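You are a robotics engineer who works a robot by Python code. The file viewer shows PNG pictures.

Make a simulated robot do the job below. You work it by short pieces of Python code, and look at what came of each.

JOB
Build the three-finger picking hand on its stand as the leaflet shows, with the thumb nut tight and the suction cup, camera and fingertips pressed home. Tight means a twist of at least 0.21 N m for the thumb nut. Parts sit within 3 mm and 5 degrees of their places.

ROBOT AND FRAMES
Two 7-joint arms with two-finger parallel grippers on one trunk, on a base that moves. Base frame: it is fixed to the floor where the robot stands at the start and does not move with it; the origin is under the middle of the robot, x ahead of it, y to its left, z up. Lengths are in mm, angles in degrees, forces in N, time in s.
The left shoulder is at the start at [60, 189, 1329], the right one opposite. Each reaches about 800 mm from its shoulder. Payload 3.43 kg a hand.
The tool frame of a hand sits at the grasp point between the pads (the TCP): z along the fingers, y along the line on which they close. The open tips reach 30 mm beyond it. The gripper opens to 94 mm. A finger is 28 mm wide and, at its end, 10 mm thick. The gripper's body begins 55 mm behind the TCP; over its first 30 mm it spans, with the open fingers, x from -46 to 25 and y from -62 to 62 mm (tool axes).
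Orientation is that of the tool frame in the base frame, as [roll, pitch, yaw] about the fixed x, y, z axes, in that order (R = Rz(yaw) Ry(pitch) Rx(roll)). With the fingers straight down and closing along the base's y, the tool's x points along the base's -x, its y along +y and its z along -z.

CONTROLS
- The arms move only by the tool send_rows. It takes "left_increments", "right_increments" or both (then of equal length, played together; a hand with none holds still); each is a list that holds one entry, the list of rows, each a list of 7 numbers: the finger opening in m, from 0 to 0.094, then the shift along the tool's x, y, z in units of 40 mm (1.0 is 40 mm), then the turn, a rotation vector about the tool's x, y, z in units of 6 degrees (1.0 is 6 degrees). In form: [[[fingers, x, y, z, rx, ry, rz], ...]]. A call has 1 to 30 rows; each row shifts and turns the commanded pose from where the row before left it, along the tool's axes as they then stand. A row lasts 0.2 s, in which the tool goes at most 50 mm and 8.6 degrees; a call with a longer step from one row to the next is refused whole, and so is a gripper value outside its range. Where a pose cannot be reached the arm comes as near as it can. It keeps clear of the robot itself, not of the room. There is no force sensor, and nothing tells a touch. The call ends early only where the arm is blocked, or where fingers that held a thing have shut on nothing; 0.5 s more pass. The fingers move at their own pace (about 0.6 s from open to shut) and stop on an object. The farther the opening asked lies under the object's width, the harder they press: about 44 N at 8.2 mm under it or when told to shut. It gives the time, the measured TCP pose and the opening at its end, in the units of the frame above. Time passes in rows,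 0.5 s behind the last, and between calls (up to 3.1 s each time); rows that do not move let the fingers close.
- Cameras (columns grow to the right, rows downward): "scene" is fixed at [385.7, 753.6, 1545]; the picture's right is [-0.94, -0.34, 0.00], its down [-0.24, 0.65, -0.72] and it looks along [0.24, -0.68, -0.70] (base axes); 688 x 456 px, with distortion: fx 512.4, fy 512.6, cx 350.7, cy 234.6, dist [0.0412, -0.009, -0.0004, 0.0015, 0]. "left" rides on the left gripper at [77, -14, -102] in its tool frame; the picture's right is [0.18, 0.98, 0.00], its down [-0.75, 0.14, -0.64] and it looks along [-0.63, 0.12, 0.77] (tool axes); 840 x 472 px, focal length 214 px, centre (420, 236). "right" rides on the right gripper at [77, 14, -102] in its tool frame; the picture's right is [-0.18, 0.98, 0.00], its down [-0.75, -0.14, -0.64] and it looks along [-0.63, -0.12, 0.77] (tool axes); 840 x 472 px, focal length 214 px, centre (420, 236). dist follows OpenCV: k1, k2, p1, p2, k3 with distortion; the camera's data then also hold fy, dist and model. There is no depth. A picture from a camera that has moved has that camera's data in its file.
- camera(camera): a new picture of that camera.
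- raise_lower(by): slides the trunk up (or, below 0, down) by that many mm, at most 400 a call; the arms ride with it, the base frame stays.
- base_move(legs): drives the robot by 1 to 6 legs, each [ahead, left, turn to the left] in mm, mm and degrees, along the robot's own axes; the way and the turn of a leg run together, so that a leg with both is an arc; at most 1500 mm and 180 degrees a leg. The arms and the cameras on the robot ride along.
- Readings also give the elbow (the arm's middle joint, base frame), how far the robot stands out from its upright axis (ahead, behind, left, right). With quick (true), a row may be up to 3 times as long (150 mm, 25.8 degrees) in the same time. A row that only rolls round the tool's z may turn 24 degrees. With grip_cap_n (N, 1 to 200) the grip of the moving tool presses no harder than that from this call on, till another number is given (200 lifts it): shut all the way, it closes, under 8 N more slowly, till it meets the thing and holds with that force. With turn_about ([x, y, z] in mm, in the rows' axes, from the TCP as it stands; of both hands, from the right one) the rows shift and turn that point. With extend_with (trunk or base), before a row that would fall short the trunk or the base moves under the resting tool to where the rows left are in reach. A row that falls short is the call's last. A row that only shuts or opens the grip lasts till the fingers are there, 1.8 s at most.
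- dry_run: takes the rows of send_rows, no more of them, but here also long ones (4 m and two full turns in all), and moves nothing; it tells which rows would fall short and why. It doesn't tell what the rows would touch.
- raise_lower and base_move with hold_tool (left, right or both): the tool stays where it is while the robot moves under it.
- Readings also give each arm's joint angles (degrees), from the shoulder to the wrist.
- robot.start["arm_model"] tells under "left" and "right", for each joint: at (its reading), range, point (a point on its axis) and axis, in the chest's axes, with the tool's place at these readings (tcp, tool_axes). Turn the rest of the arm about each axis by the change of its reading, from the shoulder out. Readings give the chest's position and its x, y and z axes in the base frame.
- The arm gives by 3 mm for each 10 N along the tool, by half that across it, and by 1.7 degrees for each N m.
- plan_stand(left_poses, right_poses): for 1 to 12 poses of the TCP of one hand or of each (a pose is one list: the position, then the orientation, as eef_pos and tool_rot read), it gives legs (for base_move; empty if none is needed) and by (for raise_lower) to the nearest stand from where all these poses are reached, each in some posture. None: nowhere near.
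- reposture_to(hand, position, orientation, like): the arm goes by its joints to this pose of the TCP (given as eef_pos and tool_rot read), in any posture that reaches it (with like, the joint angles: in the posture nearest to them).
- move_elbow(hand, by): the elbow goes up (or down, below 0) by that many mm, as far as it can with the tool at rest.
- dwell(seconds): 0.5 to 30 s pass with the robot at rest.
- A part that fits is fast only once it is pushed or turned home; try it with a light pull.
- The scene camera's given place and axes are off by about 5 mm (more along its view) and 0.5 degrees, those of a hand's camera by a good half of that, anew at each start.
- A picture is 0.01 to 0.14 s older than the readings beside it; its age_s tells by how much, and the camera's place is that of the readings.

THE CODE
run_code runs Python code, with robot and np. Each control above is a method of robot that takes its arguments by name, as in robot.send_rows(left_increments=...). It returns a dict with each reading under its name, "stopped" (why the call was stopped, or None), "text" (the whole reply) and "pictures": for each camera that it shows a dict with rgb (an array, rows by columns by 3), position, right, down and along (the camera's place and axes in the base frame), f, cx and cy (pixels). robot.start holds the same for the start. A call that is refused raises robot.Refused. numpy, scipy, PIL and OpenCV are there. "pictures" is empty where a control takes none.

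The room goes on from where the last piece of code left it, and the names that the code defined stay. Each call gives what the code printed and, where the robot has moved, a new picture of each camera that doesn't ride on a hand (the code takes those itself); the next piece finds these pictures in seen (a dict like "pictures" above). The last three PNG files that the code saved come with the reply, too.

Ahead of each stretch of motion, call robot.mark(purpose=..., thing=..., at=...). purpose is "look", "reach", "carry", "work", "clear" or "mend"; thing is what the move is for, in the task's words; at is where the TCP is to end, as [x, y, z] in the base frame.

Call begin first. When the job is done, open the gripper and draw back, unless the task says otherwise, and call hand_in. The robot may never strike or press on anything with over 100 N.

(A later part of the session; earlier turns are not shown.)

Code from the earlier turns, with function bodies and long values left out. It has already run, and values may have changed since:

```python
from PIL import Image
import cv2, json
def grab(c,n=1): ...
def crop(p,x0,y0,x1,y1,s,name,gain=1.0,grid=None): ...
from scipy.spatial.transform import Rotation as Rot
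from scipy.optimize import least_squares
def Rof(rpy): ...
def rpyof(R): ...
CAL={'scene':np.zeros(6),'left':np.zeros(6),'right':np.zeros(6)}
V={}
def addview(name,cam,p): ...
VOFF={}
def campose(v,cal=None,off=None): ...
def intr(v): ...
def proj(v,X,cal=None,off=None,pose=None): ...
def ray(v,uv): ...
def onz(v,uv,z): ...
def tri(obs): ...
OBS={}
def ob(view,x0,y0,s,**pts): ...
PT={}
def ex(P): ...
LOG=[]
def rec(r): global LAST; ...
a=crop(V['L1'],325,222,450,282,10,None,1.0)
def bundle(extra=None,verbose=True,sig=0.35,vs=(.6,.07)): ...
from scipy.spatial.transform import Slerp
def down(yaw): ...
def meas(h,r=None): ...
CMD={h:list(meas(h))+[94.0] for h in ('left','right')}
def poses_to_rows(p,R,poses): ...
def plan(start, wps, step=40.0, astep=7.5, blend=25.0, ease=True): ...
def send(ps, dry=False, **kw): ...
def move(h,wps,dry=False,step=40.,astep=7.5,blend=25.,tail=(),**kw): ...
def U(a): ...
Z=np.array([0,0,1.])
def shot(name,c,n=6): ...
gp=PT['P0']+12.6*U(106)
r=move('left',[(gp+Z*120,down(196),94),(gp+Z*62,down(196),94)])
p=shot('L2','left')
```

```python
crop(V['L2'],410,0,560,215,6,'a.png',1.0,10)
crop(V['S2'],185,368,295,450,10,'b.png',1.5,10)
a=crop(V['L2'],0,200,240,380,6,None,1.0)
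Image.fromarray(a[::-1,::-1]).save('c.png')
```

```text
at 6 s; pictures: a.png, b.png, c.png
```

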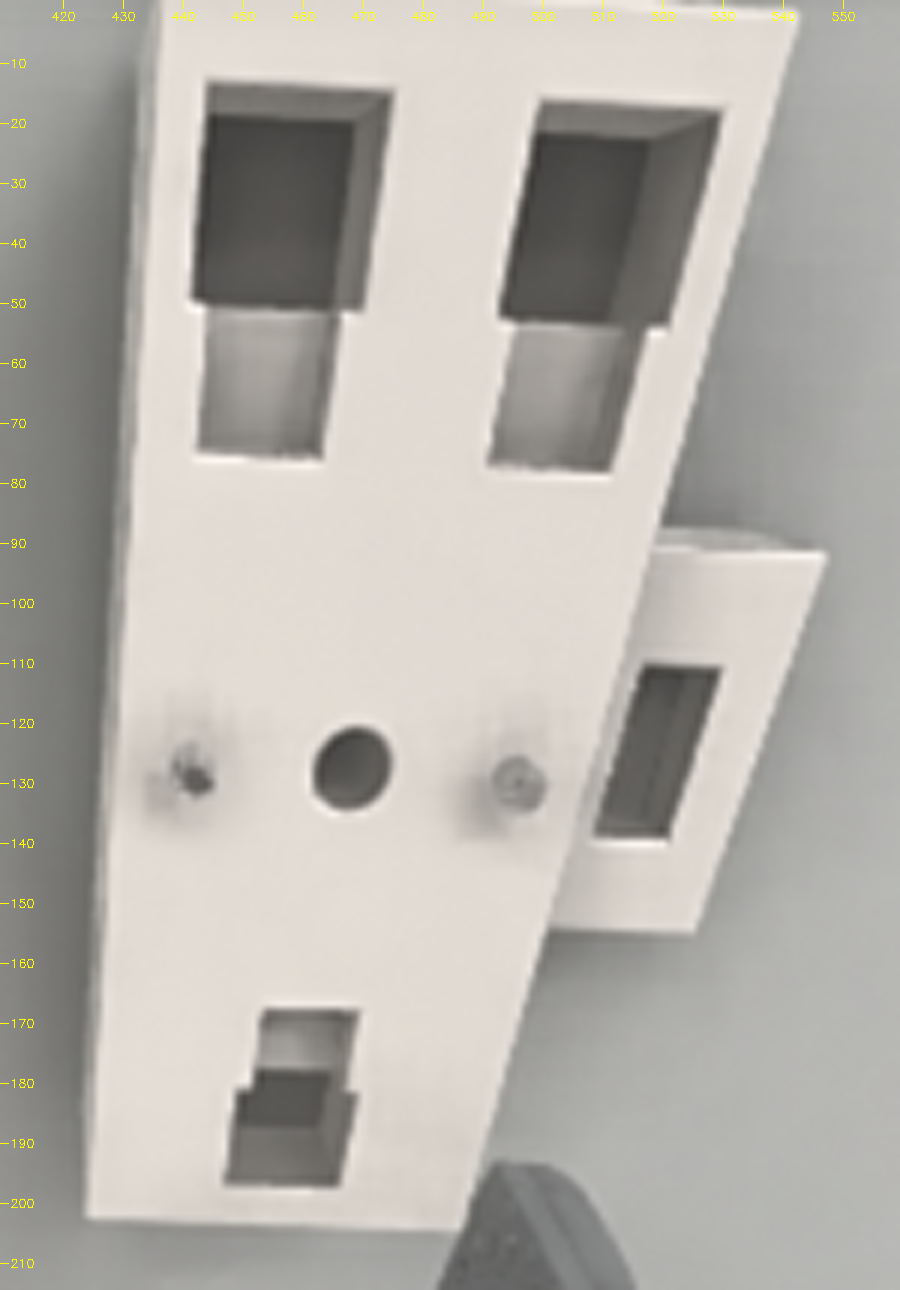

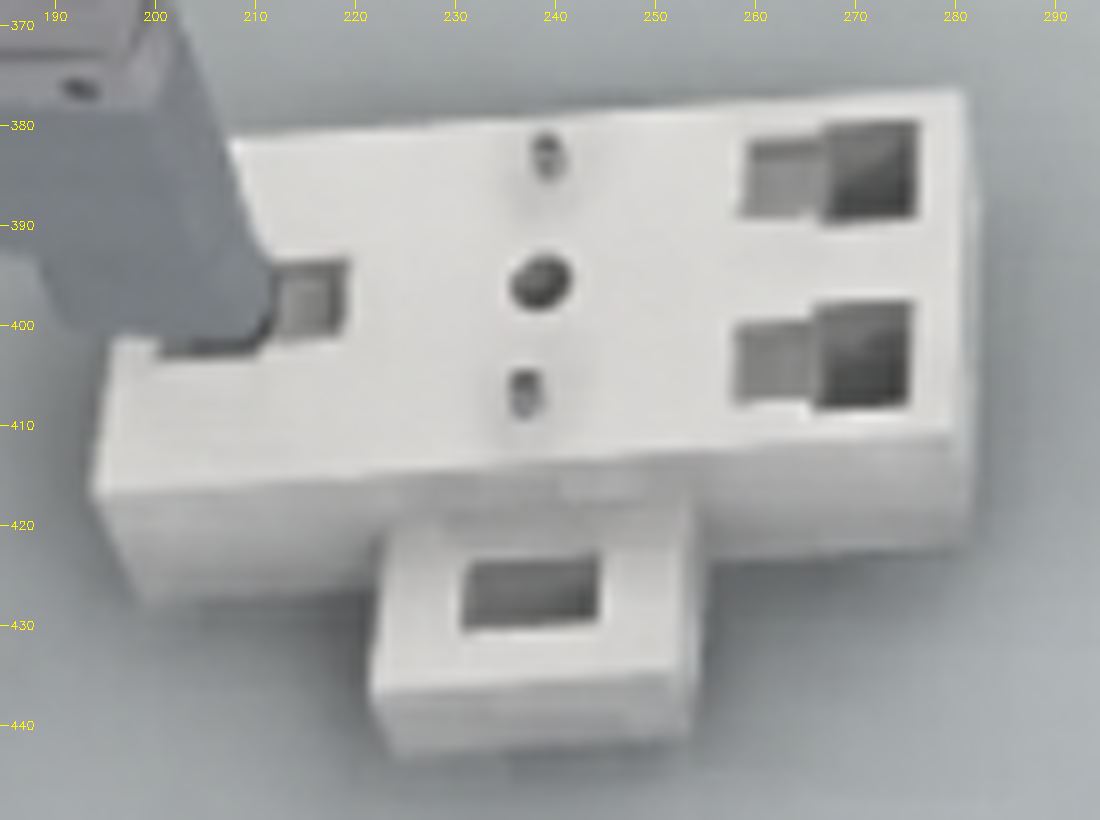

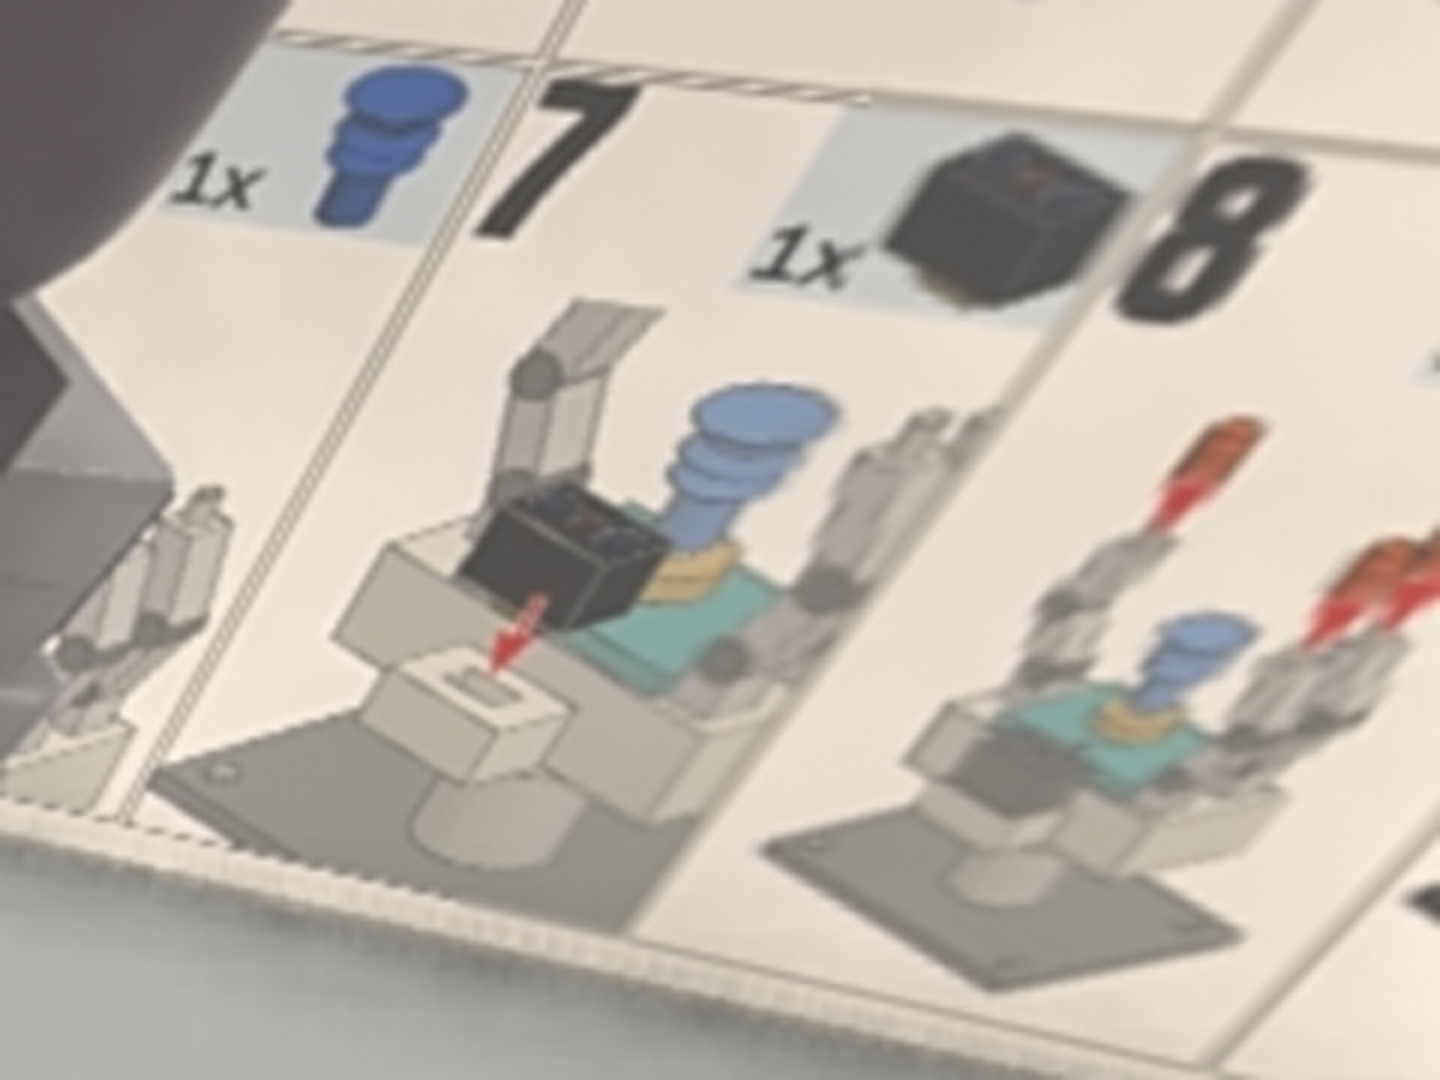

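```python
ob('L2',410,0,6,qC=(800,11),qA=(86,1217),q0=(352.5,768.5),qK1=(828,552),qK2=(695,933),s1a=(206,79),s1b=(397,89),s1c=(363,312),s1d=(190,302),s2a=(539,98),s2b=(724,108),s2c=(668,328),s2d=(498,318),t1a=(196,453),t1b=(323,461),t2a=(486,466),t2b=(610,474),t3a=(262,1009),t3b=(361,1010),m1=(643,663),m2=(723,667),m3=(669,839),m4=(592,838))
ob('S2',185,368,10,qC=(951,431),q0=(541,283),qK1=(676,669),qK2=(369,693),s1a=(919,119),s1b=(918,219),s1c=(821,226),s1d=(823,125),s2a=(915,300),s2b=(910,406),s2c=(812,412),s2d=(816,305),t1a=(747,140),t1b=(739,220),t2a=(736,324),t2b=(732,405),t3a=(350,258),t3b=(343,336),m1=(601,553),m2=(600,623),m3=(461,632),m4=(467,562))
def ex(P):
    r=[]
    for g in (['Tpp','Tmp','Tmm','Tpm'],['Bpp','Bmp','Bmm','Bpm'],['cA','cB','cC','cD','h0','h1','h2'],['PA','PB','PC','PD','P0','qC','q0','s1a','s1b','s1c','s1d','s2a','s2b','s2c','s2d','t1a','t1b','t2a','t2b','t3a','t3b'],['K1','K2','qK1','qK2','m1','m2','m3','m4']):
        z=np.array([P[k][2] for k in g]); r+=list((z-z.mean())/0.2)
    return r
bundle(ex,verbose=False)
def px(x0,y0,s,X,Y): return (X/s+x0-.5,Y/s+y0-.5)
q0=PT['q0']; zt=q0[2]
A=onz('L2',OBS['qA']['L2'],zt); B=onz('L2',px(410,0,6,164,3),zt)
ang=np.degrees(np.arctan2(*(A-B)[[1,0]])); print(q0,ang,PT['rod'],PT['P0'])
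Rp_=Rot.from_euler('z',ang,degrees=True).as_matrix()
for k in ['qC','s1a','s1b','s1c','s1d','s2a','s2b','s2c','s2d','t1a','t1b','t2a','t2b','t3a','t3b','qK1','qK2','m1','m2','m3','m4']:
    print(k,Rp_.T@(PT[k]-q0),{v:np.round(proj(v,PT[k])-uv,1) for v,uv in OBS[k].items()})
for k,p in dict(A=(86,1217),s3a=(222,1187),s3b=(340,1187),s3c=(358,1093),s3d=(236,1089),hl=(313,772),hr=(392,764),ht=(357,726),hb=(348,811)).items():
    print(k,Rp_.T@(onz('L2',px(410,0,6,*p),zt)-q0))
# socket floor depth
for dz in (10,14,18,22): print(dz,Rp_.T@(onz('L2',px(410,0,6,650,140),zt-dz)-q0))
# pins
for a,b in (((190,770),(548,146)),((520,783),(525,380))):
    X,e=tri({'L2':px(410,0,6,*a),'S2':px(185,368,10,*b)}); print(Rp_.T@(X-q0),e)
for dz in (30,32,34,36): print(dz,Rp_.T@(onz('S2',px(185,368,10,142,607),zt-dz)-q0),Rp_.T@(onz('S2',px(185,368,10,395,757),zt-dz)-q0))
```

```text
{'scene': array([ 3.4 , -3.19, -3.23, -0.14, -0.07, -0.39]), 'left': array([ 1.82,  0.04,  3.53, -0.39,  0.01, -0.02]), 'right': array([ 0.12,  0.04, -0.8 ,  0.14, -0.02, -0.15])}
sd [2.35 2.49 2.37 0.13 0.13 0.12 1.51 1.45 2.13 0.13 0.11 0.12 1.57 1.5  2.23 0.13 0.11 0.11]
{'L0': array([ 0.1 , -0.07, -0.07,  0.02,  0.01,  0.05]), 'L1': array([-0.02,  0.47,  0.47, -0.07, -0.  , -0.07]), 'L2': array([ 0.07, -0.38, -0.26,  0.02, -0.  ,  0.01]), 'R0': array([ 0.38, -0.14, -0.42,  0.03, -0.01, -0.01]), 'R1': array([-0.36,  0.15,  0.38, -0.02,  0.01,  0.  ])}
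[669.79 449.5  837.64] 24.245667144051946 [575.1  161.19 932.37] [724.53 422.32 837.65]
qC [-61.83  27.54  -0.02] {'L2': array([0., 0.]), 'S2': array([ 0.2, -0.1])}
s1a [-55.54 -23.67  -0.02] {'L2': array([0. , 0.1]), 'S2': array([ 0.3, -0.1])}
s1b [-55.65  -6.54  -0.  ] {'L2': array([-0.,  0.]), 'S2': array([0. , 0.1])}
s1c [-40.52  -6.63  -0.03] {'L2': array([ 0. , -0.1]), 'S2': array([-0.3, -0. ])}
s1d [-40.5  -23.5   -0.02] {'L2': array([0., 0.]), 'S2': array([ 0., -0.])}
s2a [-55.63   6.35  -0.03] {'L2': array([0., 0.]), 'S2': array([ 0. , -0.1])}
s2b [-55.69  23.17  -0.02] {'L2': array([0., 0.]), 'S2': array([ 0.1, -0.1])}
s2c [-40.62  23.31  -0.01] {'L2': array([-0. , -0.1]), 'S2': array([-0.4,  0.1])}
s2d [-40.63   6.53   0.  ] {'L2': array([-0.1, -0.1]), 'S2': array([-0.2,  0.1])}
t1a [-28.87 -21.64  -0.01] {'L2': array([-0., -0.]), 'S2': array([-0.1,  0.1])}
t1b [-28.74  -8.47  -0.02] {'L2': array([0., 0.]), 'S2': array([ 0.1, -0. ])}
t2a [-29.07   8.39  -0.02] {'L2': array([ 0., -0.]), 'S2': array([-0.1, -0.1])}
t2b [-29.    21.32  -0.01] {'L2': array([-0. , -0.1]), 'S2': array([-0.3,  0. ])}
t3a [29.37 -6.42 -0.01] {'L2': array([ 0. , -0.1]), 'S2': array([-0.1, -0. ])}
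t3b [28.88  6.56  0.03] {'L2': array([-0.1, -0.1]), 'S2': array([-0.1,  0.2])}
qK1 [-22.06  53.67 -13.91] {'L2': array([0.1, 0.1]), 'S2': array([ 0.2, -0.1])}
qK2 [ 21.72  54.03 -13.91] {'L2': array([0.1, 0.1]), 'S2': array([ 0.1, -0.1])}
m1 [-10.05  35.94 -13.86] {'L2': array([-0.1,  0.1]), 'S2': array([0.3, 0.1])}
m2 [-10.12  45.9  -13.92] {'L2': array([ 0.1, -0. ]), 'S2': array([-0.1, -0.2])}
m3 [  9.69  46.12 -13.88] {'L2': array([-0., -0.]), 'S2': array([-0.,  0.])}
m4 [  9.96  35.89 -13.85] {'L2': array([-0.1, -0.1]), 'S2': array([-0.1,  0.2])}
A [ 62.17 -27.88   0.  ]
s3a [56.23 -8.39  0.  ]
s3b [55.45  8.74  0.  ]
s3c [40.71  8.53  0.  ]
s3d [40.88 -8.36  0.  ]
hl [ 0.53 -4.55  0.  ]
hr [-0.73  4.55  0.  ]
ht [-4.53 -0.31  0.  ]
hb [4.62 0.37 0.  ]
10 [-54.38  20.35 -10.  ]
14 [-54.77  21.62 -14.  ]
18 [-55.17  22.89 -18.  ]
22 [-55.56  24.16 -22.  ]
[ -0.25 -19.57   5.5 ] [-0.01  0.11  0.27  0.04]
[-0.5  18.26  5.52] [-0.02  0.2   0.46  0.07]
30 [ 60.39  31.04 -30.  ] [ 20.58  56.38 -30.  ]
32 [ 60.93  30.06 -32.  ] [ 21.01  55.47 -32.  ]
34 [ 61.46  29.08 -34.  ] [ 21.43  54.56 -34.  ]
36 [ 61.99  28.1  -36.  ] [ 21.86  53.65 -36.  ]
at 6 s; pictures: none, as the robot has not moved
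```

```python
gp=q0+13*U(ang+90); gp[2]=838
robot.mark(purpose='reach',thing='palm',at=gp.tolist())
Rg=down(180+ang)
r=move('left',[(gp+Z*50,Rg,94),(gp,Rg,94)],step=30,blend=12)
p=shot('L3','left'); crop(p,0,0,840,472,2,'left.png'); print(p['position'])
```

```text
left rows 6 t 7.3 pos [662.9 462.1 837.4] rot [180.0, -0.1, -156.0] w 94.1 | meas-cmd [-1.55  0.75 -0.6 ] [-0.04  0.09 -0.25] stopped None chest [252.0, 101.1, 1328.3]
[598.7 417.1 942.5]
at 7 s; pictures: scene, left.png
```

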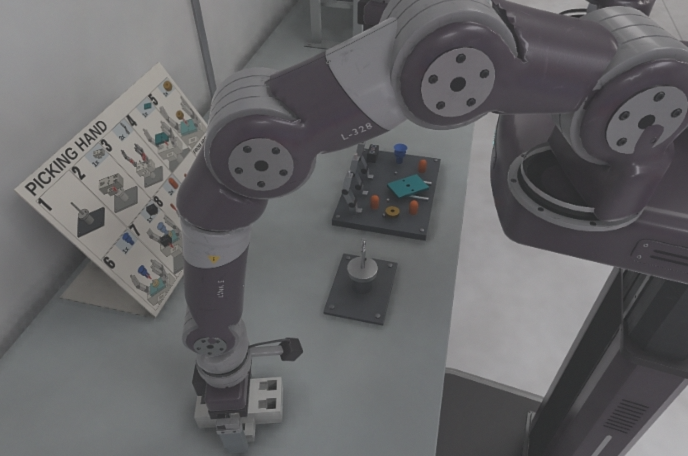

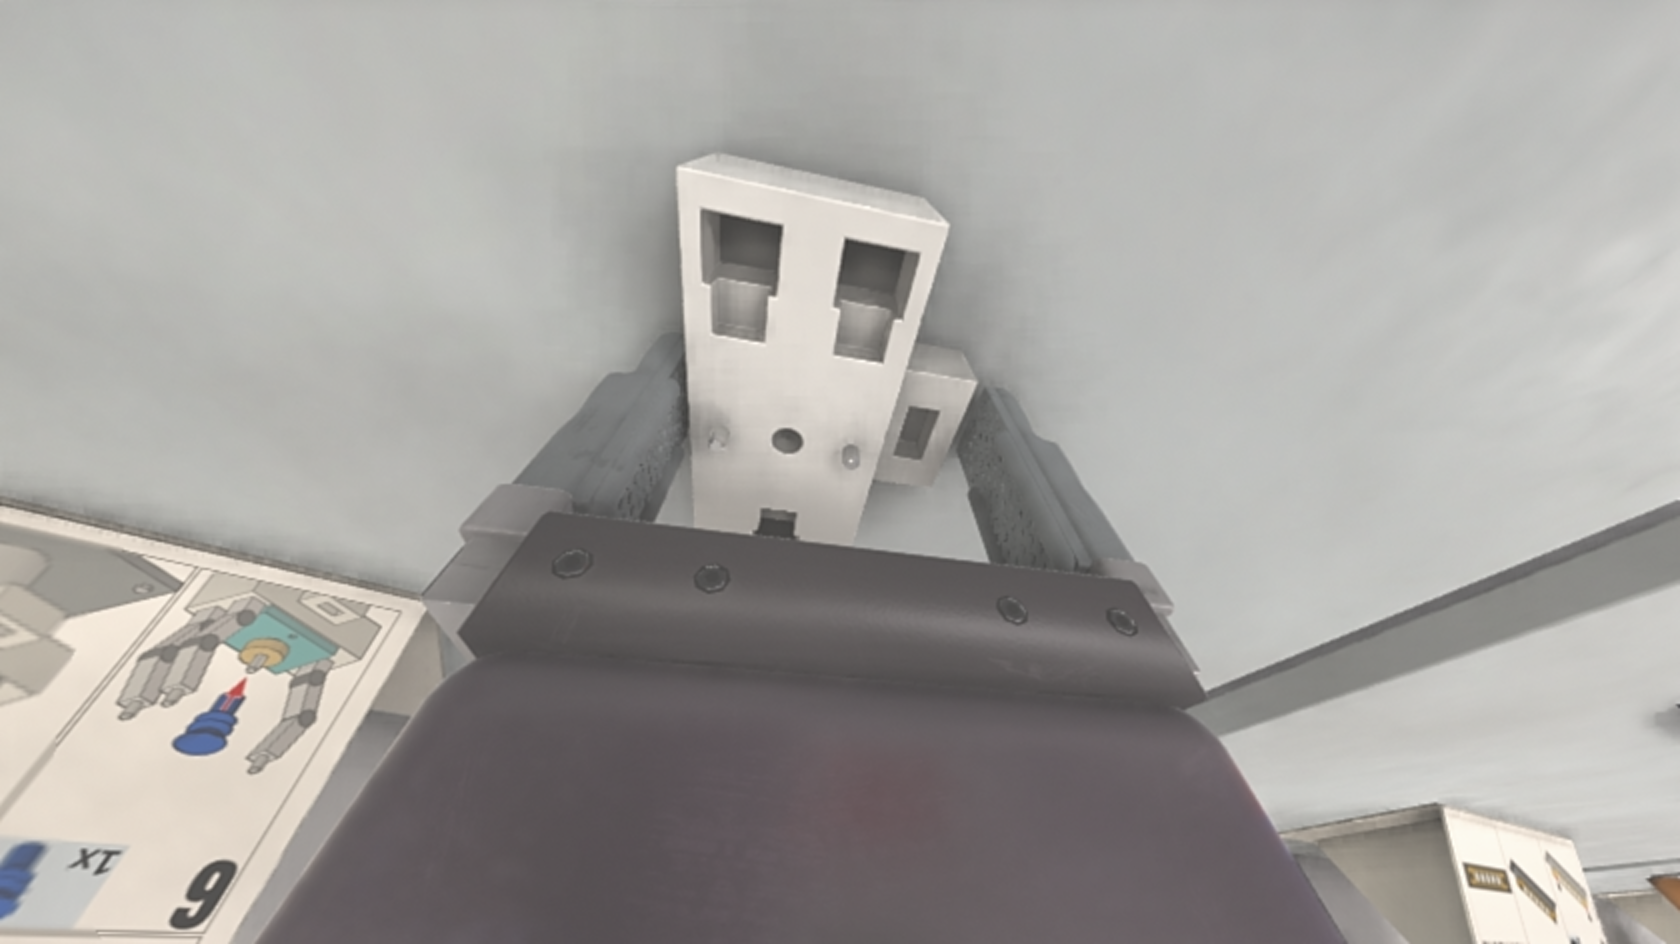

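```python
from scipy.ndimage import map_coordinates, gaussian_filter
def seg(a,b,d=1.5,m=1.2):
    a=np.array(a,float);b=np.array(b,float);L=np.linalg.norm(b-a);t=(b-a)/L
    s=np.linspace(m,L-m,max(2,int((L-2*m)/d)+1)); return np.c_[a+s[:,None]*t,np.tile(t,(len(s),1))]
def poly(P,z=0,closed=True,**k):
    P=[list(p)+[z] if len(p)==2 else p for p in P]
    return np.vstack([seg(P[i],P[(i+1)%len(P)],**k) for i in range(len(P)-(0 if closed else 1))])
def circ(c,r,n=24,a0=0,a1=360):
    a=np.radians(np.linspace(a0,a1,n,endpoint=False)); return np.c_[c[0]+r*np.cos(a),c[1]+r*np.sin(a),np.full(n,c[2]),-np.sin(a),np.cos(a),np.zeros(n)]
def sock(s,v): return poly([(s*55.5,v-8.5),(s*55.5,v+8.5),(s*40.5,v+8.5),(s*40.5,v+6.5),(s*29,v+6.5),(s*29,v-6.5),(s*40.5,v-6.5),(s*40.5,v-8.5)],m=.9)
PALM=np.vstack([poly([(-62,-28),(62,-28),(62,28),(-62,28)],d=3),sock(-1,15),sock(-1,-15),sock(1,0),circ((0,0,0),4.6)])
BRK=np.vstack([poly([(-22,30),(-22,54),(22,54),(22,30)],-14,False,d=2),poly([(-10,36),(-10,46),(10,46),(10,36)],-14)])
def Rz(a): return Rot.from_euler('z',a,degrees=True).as_matrix()
def find_edges(img,uv,nn,rng,thr=3.0):
    s=np.arange(-rng-1,rng+1.01,0.25)
    Q=uv[:,None,:]+s[None,:,None]*nn[:,None,:]
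    I=np.stack([map_coordinates(img[...,c],[Q[...,1],Q[...,0]],order=3,prefilter=False,mode='nearest') for c in range(3)],-1)
    g=np.linalg.norm(I[:,4:]-I[:,:-4],axis=-1)/1.732; ss=s[2:-2]
    k=np.argmax(g*np.exp(-.5*(ss/(rng*1.0))**2),1); i=np.arange(len(k))
    for _ in range(6):
        k=np.clip(k,1,len(ss)-2); k=k+(g[i,k+1]>g[i,k])*1-((g[i,k-1]>g[i,k])&(g[i,k+1]<=g[i,k]))*1
    k=np.clip(k,1,len(ss)-2)
    a,b,c=g[i,k-1],g[i,k],g[i,k+1]
    off=ss[k]+0.25*np.clip(.5*(a-c)/np.minimum(a-2*b+c,-1e-6),-1,1)
    ok=(b>thr)&(np.abs(off)<=rng)&(uv[:,0]>2)&(uv[:,1]>2)&(uv[:,0]<img.shape[1]-3)&(uv[:,1]<img.shape[0]-3)
    return off,ok
def fit(items,x0,prior=None,rngs=(4,2.5,1.5,1.2),thr=3.0,quiet=False,sig=.4):
    # items: list of (view, fn(x)->Nx6 world points+tangents, maskfn or None)
    x=np.array(x0,float); xp=x.copy()
    for rng in rngs:
        T=[]
        for v,fn,mk in items:
            E=fn(x); uv=proj(v,E[:,:3]); t=proj(v,E[:,:3]+.1*E[:,3:])-uv; t/=np.linalg.norm(t,axis=1)[:,None]+1e-12; nn=np.c_[-t[:,1],t[:,0]]
            off,ok=find_edges(V[v]['rgb'],uv,nn,rng,thr)
            if mk is not None: ok&=mk(uv)
            T.append((uv+off[:,None]*nn,nn,ok))
        def f(x):
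            r=[(((proj(v,fn(x)[:,:3])-q)*nn).sum(1))[ok]/sig for (v,fn,mk),(q,nn,ok) in zip(items,T)]
            if prior is not None: r+= [(x-xp)/np.array(prior)/3]*9
            return np.concatenate(r)
        s=least_squares(f,x,loss='cauchy',f_scale=max(1,rng/1.5),diff_step=None,x_scale=1.0); x=s.x
    n=sum(ok.sum() for _,_,ok in T)
    sd=np.sqrt(np.diag(np.linalg.pinv(s.jac.T@s.jac)))
    if not quiet: print('fit',x,'sd',sd,'n',[int(ok.sum()) for _,_,ok in T],'med px',round(float(np.median(np.abs(s.fun[:n]))*sig),2))
    return x
def place(E,p,R): return np.c_[E[:,:3]@R.T+p,E[:,3:]@R.T]
def R6(x): return Rot.from_rotvec(np.radians([x[3],x[4],0])).as_matrix()@Rz(x[5])
def rigid(E): return lambda x: place(E,x[:3],R6(x))
def show(v,E,name,s=None,gain=1.2,m=12,box=None):
    uv=proj(v,E[:,:3]); H,W=V[v]['rgb'].shape[:2]
    x0,y0,x1,y1=box or (max(0,int(uv[:,0].min()-m)),max(0,int(uv[:,1].min()-m)),min(W,int(uv[:,0].max()+m)),min(H,int(uv[:,1].max()+m)))
    s=s or max(2,min(12,int(900/max(x1-x0,y1-y0))))
    b=crop(V[v],x0,y0,x1,y1,s,None,gain,10)
    for u in uv: cv2.circle(b,(int((u[0]-x0+.5)*s*16),int((u[1]-y0+.5)*s*16)),20,(255,0,0),-1,cv2.LINE_AA,4)
    if name: Image.fromarray(b).save(name); print(name,'x0,y0,s',x0,y0,s)
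    return b
def polymask(*polys):
    def mk(uv):
        ok=np.ones(len(uv),bool)
        for P in polys: ok&=np.array([cv2.pointPolygonTest(np.float32(P),(float(u[0]),float(u[1])),False)<0 for u in uv])
        return ok
    return mk
LBODY=[(205,300),(250,238),(275,252),(582,280),(680,472),(120,472)]
RBODY=[(240,365),(268,290),(560,268),(585,253),(625,315),(690,472),(180,472)]
x2=fit([('L2',rigid(np.vstack([PALM,BRK])),None)],[*q0,0,0,ang])
x3=fit([('L3',rigid(np.vstack([PALM,BRK])),polymask(LBODY))],[*q0,0,0,ang])
show('L3',rigid(np.vstack([PALM,BRK]))(x3),'a.png',gain=1)
def grip(h,g,n=1,**kw): return send({h:[(CMD[h][0],CMD[h][1],g)]*n},**kw)
grip('left',0)
shot('L4','left')
x4=fit([('L4',rigid(np.vstack([PALM,BRK])),polymask(LBODY))],x3)
show('L4',rigid(np.vstack([PALM,BRK]))(x4),'b.png',gain=1)
for v in ('L2','L3','L4'):
    p,R=meas('left',V[v]['read']); campose(v); print(v,R.T@(V[v]['position']-p),rpyof(R.T@V[v]['R0_']))
```

```text
fit [669.79 449.49 837.83  -0.17  -0.36  24.38] sd [0.03 0.03 0.12 0.12 0.12 0.04] n [363] med px 0.11
fit [669.21 449.34 837.93  -0.11  -0.07  24.42] sd [0.03 0.03 0.07 0.09 0.12 0.04] n [312] med px 0.13
a.png x0,y0,s 325 70 3
left rows 1 t 8.2 pos [663.  462.4 837.5] rot [-179.8, -0.2, -155.6] w 83.8 | meas-cmd [-1.45  1.05 -0.5 ] [-0.26  0.1   0.15] stopped None chest [252.1, 101.0, 1328.3]
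fit [669.53 449.03 837.79   0.46   0.08  24.87] sd [0.05 0.09 0.16 0.16 0.26 0.07] n [134] med px 0.2
b.png x0,y0,s 323 70 3
L2 [  76.01  -13.51 -103.37] [-39.85  -0.04  79.22]
L3 [  77.14  -15.   -104.97] [-39.83  -0.07  79.25]
L4 [  77.41  -15.05 -104.78] [-39.92   0.04  79.42]
at 8 s; pictures: scene, a.png, b.png
```

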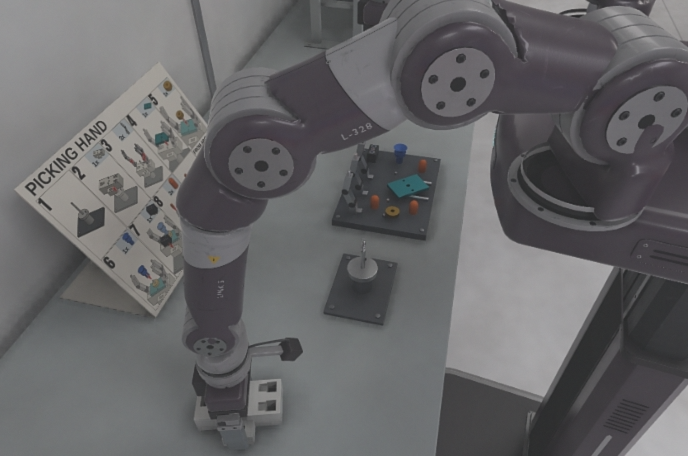

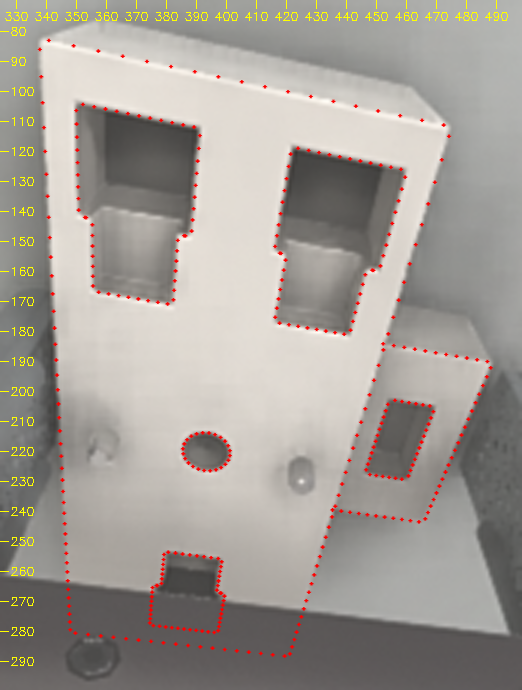

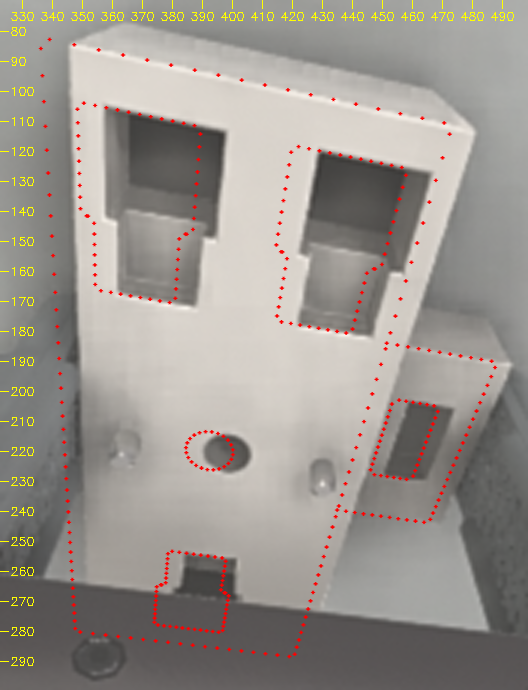

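```python
xx=x3.copy(); xx[:3]+=3*U(ang+90)
x4=fit([('L4',rigid(np.vstack([PALM,BRK])),polymask(LBODY))],xx)
shot('L4b','left')
x4b=fit([('L4b',rigid(np.vstack([PALM,BRK])),polymask(LBODY))],xx)
crop(V['L4b'],270,130,570,300,5,'a.png',1.2,10)
p,R=meas('left'); print(R.T@(x4[:3]-p), rpyof(R.T@R6(x4)))
r=robot.camera(camera='left'); print(r.keys())
```

```text
fit [668.   452.32 837.86  -0.06  -0.15  24.68] sd [0.03 0.03 0.08 0.1  0.13 0.04] n [307] med px 0.14
fit [668.   452.32 837.86  -0.05  -0.15  24.68] sd [0.03 0.03 0.08 0.1  0.12 0.04] n [307] med px 0.14
[ -0.39 -11.25  -0.32] [-179.91    0.32  179.73]
dict_keys(['stopped', 'text', 'taken', 'pictures'])
at 8 s; pictures: a.png
```

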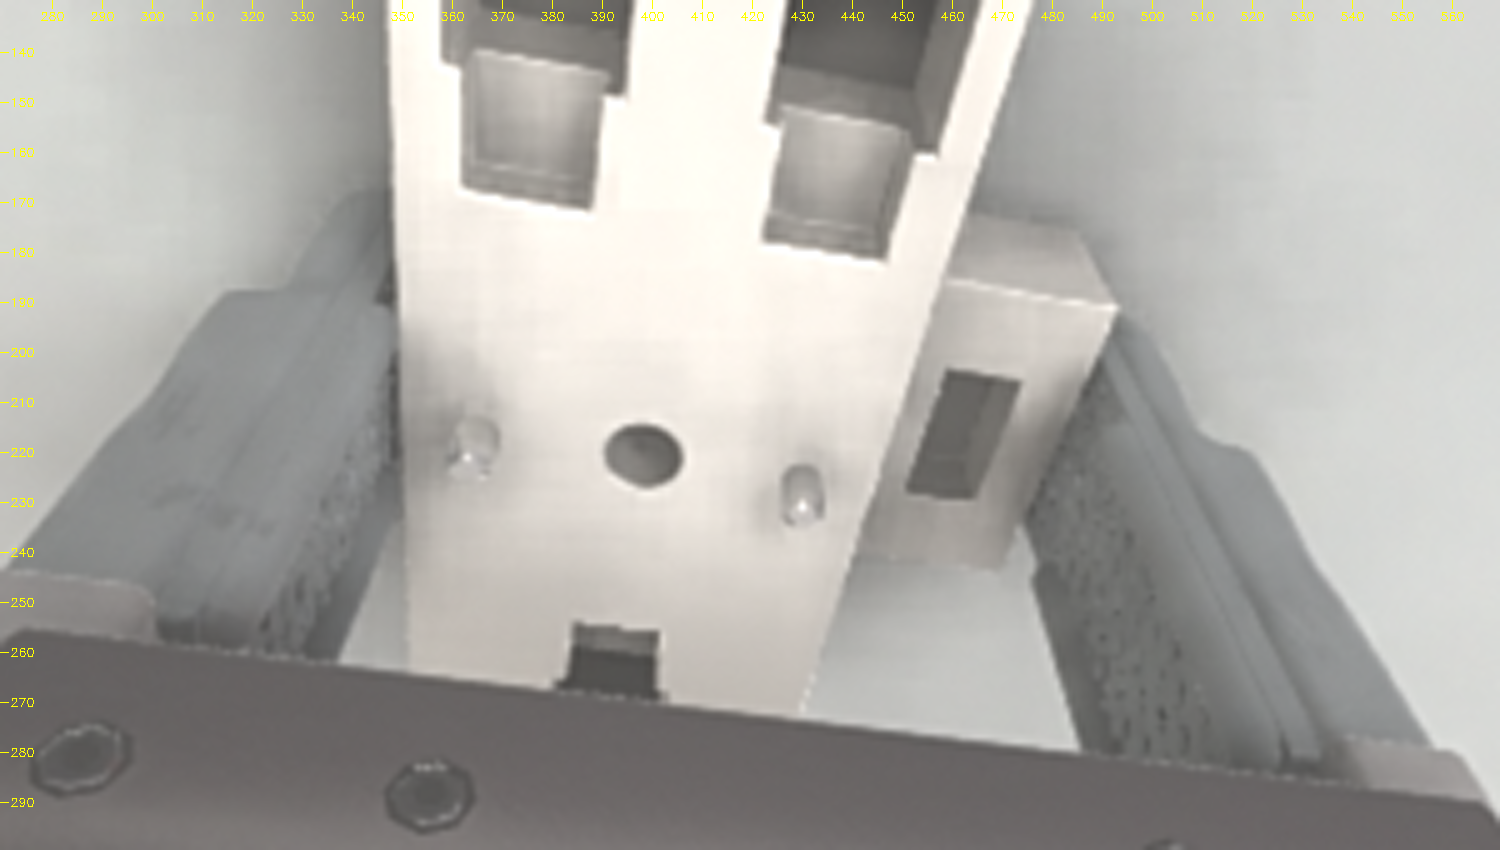

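```python
def sil(v,c,r,z0,z1,d=2.,axis=None):
    # the two outline edges of an upright cylinder as seen from view v
    C,_=campose(v); c=np.array(c,float); w=C[:2]-c[:2]; D=np.linalg.norm(w); a=np.arctan2(w[1],w[0]); b=np.arccos(min(1,r/D))
    n=max(2,int(round(abs(z1-z0)/d)))if d>0 else int(-d)
    out=[]
    for s in (1,-1):
        out.append(np.c_[np.full(n,c[0]+r*np.cos(a+s*b)),np.full(n,c[1]+r*np.sin(a+s*b)),np.linspace(z0,z1,n),np.tile([0,0,1.],(n,1))])
    return np.vstack(out)
def rect(a,b,z,n=20):
    t=np.linspace(-.93,.93,n); o=np.ones(n); zz=np.zeros(n)
    return np.vstack([np.c_[a*t,s*b*o,z*o,o,zz,zz] for s in (1,-1)]+[np.c_[s*a*o,b*t,z*o,zz,o,zz] for s in (1,-1)])
def slab(v,p,yaw,a,b,th,n=20):
    # outline of a flat block: top edge on far sides, bottom edge on sides that face the camera
    C,_=campose(v); R=Rz(yaw); c=R.T@(C-p); E=rect(a,b,0,n)
    for i,f in enumerate((c[1]>b,c[1]<-b,c[0]>a,c[0]<-a)):
        if f: E[i*n:(i+1)*n,2]=-th
    return place(E,p,R)
def standE(v):
    return lambda x: np.vstack([slab(v,np.array(x[:3]),x[3],x[4],x[5],x[6]),circ((x[0],x[1],x[7]),x[8],40),sil(v,x[:2],x[9],x[7]+5,x[10]-3,-12),circ((x[0],x[1],x[10]),x[9]-.3,10)])
vs=['S0','L0','R0','L1','R1']
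xs=fit([(v,standE(v),None) for v in vs],[575,161,809,6.9,54.3,74,7,866,25,4,932],rngs=(3,2,1.5,1.2))
ims=[show(v,standE(v)(xs),None,s=6,gain=1.3) for v in ('S0','L1','R1')]
def hcat(ims,name):
    H=max(i.shape[0] for i in ims); Image.fromarray(np.hstack([np.pad(i,((0,H-i.shape[0]),(0,6),(0,0))) for i in ims])).save(name)
hcat(ims,'a.png')
X,e=tri({'L0':px(175,135,6,1344,502),'R0':px(535,140,8,470,490),'R1':px(505,0,7,476,368)}); print('key',X,Rz(xs[3]).T@(X-xs[:3]),e)
```

```text
fit [575.58 160.75 808.99   6.86  54.99  74.97   5.38 861.5   27.57   2.02 930.34] sd [0.05 0.05 0.21 0.07 0.08 0.11 0.39 0.14 0.06 0.11 0.42] n [139, 140, 142, 127, 121] med px 0.15
key [577.05 141.28 863.66] [ -0.87 -19.51  54.67] [-0.32 -0.02 -0.33 -0.3   0.42  0.15]
at 8 s; pictures: none, as the robot has not moved
```

View /workdir/runs/start0/a.png

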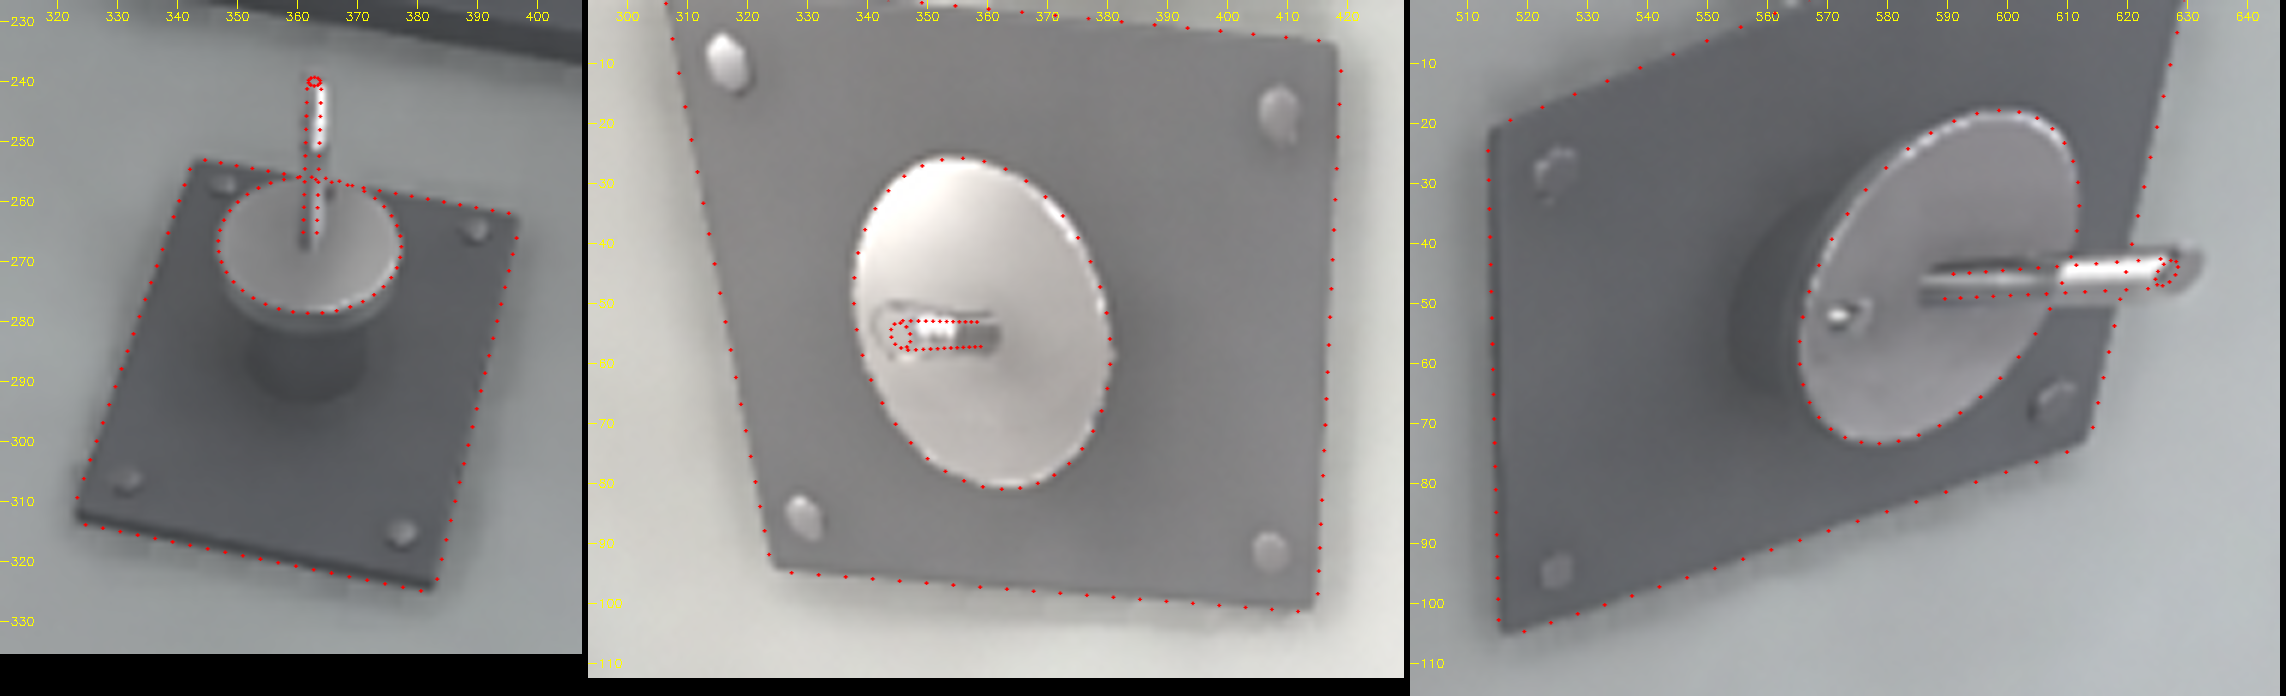

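```python
ST=np.array([xs[0],xs[1],0.]); SY=xs[3]
p,R=meas('left'); hp=R.T@(x4[:3]-p); hR=R.T@R6(x4)
Rt=Rz(SY+90)@hR.T; pt=ST+Z*977-Rt@hp
print(pt,rpyof(Rt))
p0=CMD['left'][0]
wps=[(p0+Z*30,CMD['left'][1],0),(np.array([640,380,992.]),down(232),0),(pt+Z*12,Rt,0),(pt,Rt,0)]
move('left',wps,dry=True)
robot.mark(purpose='carry',thing='palm',at=(pt-Z*80).tolist())
move('left',wps,blend=50)
shot('L5','left');shot('R5','right');shot('S5','scene')
crop(V['L5'],0,0,840,472,2,'left.png');crop(V['R5'],0,0,840,472,2,'right.png',1.3);
```

```text
[564.45 159.07 976.67] [-179.91   -0.31  -83.41]
every row is in reach
left rows 13 t 11.3 pos [563.7 160.  978. ] rot [179.6, -0.4, -83.4] w 83.8 | meas-cmd [-0.75  0.93  1.33] [-0.14  0.47  0.01] stopped None chest [252.4, 100.8, 1327.4]
at 11 s; pictures: scene, left.png, right.png
```

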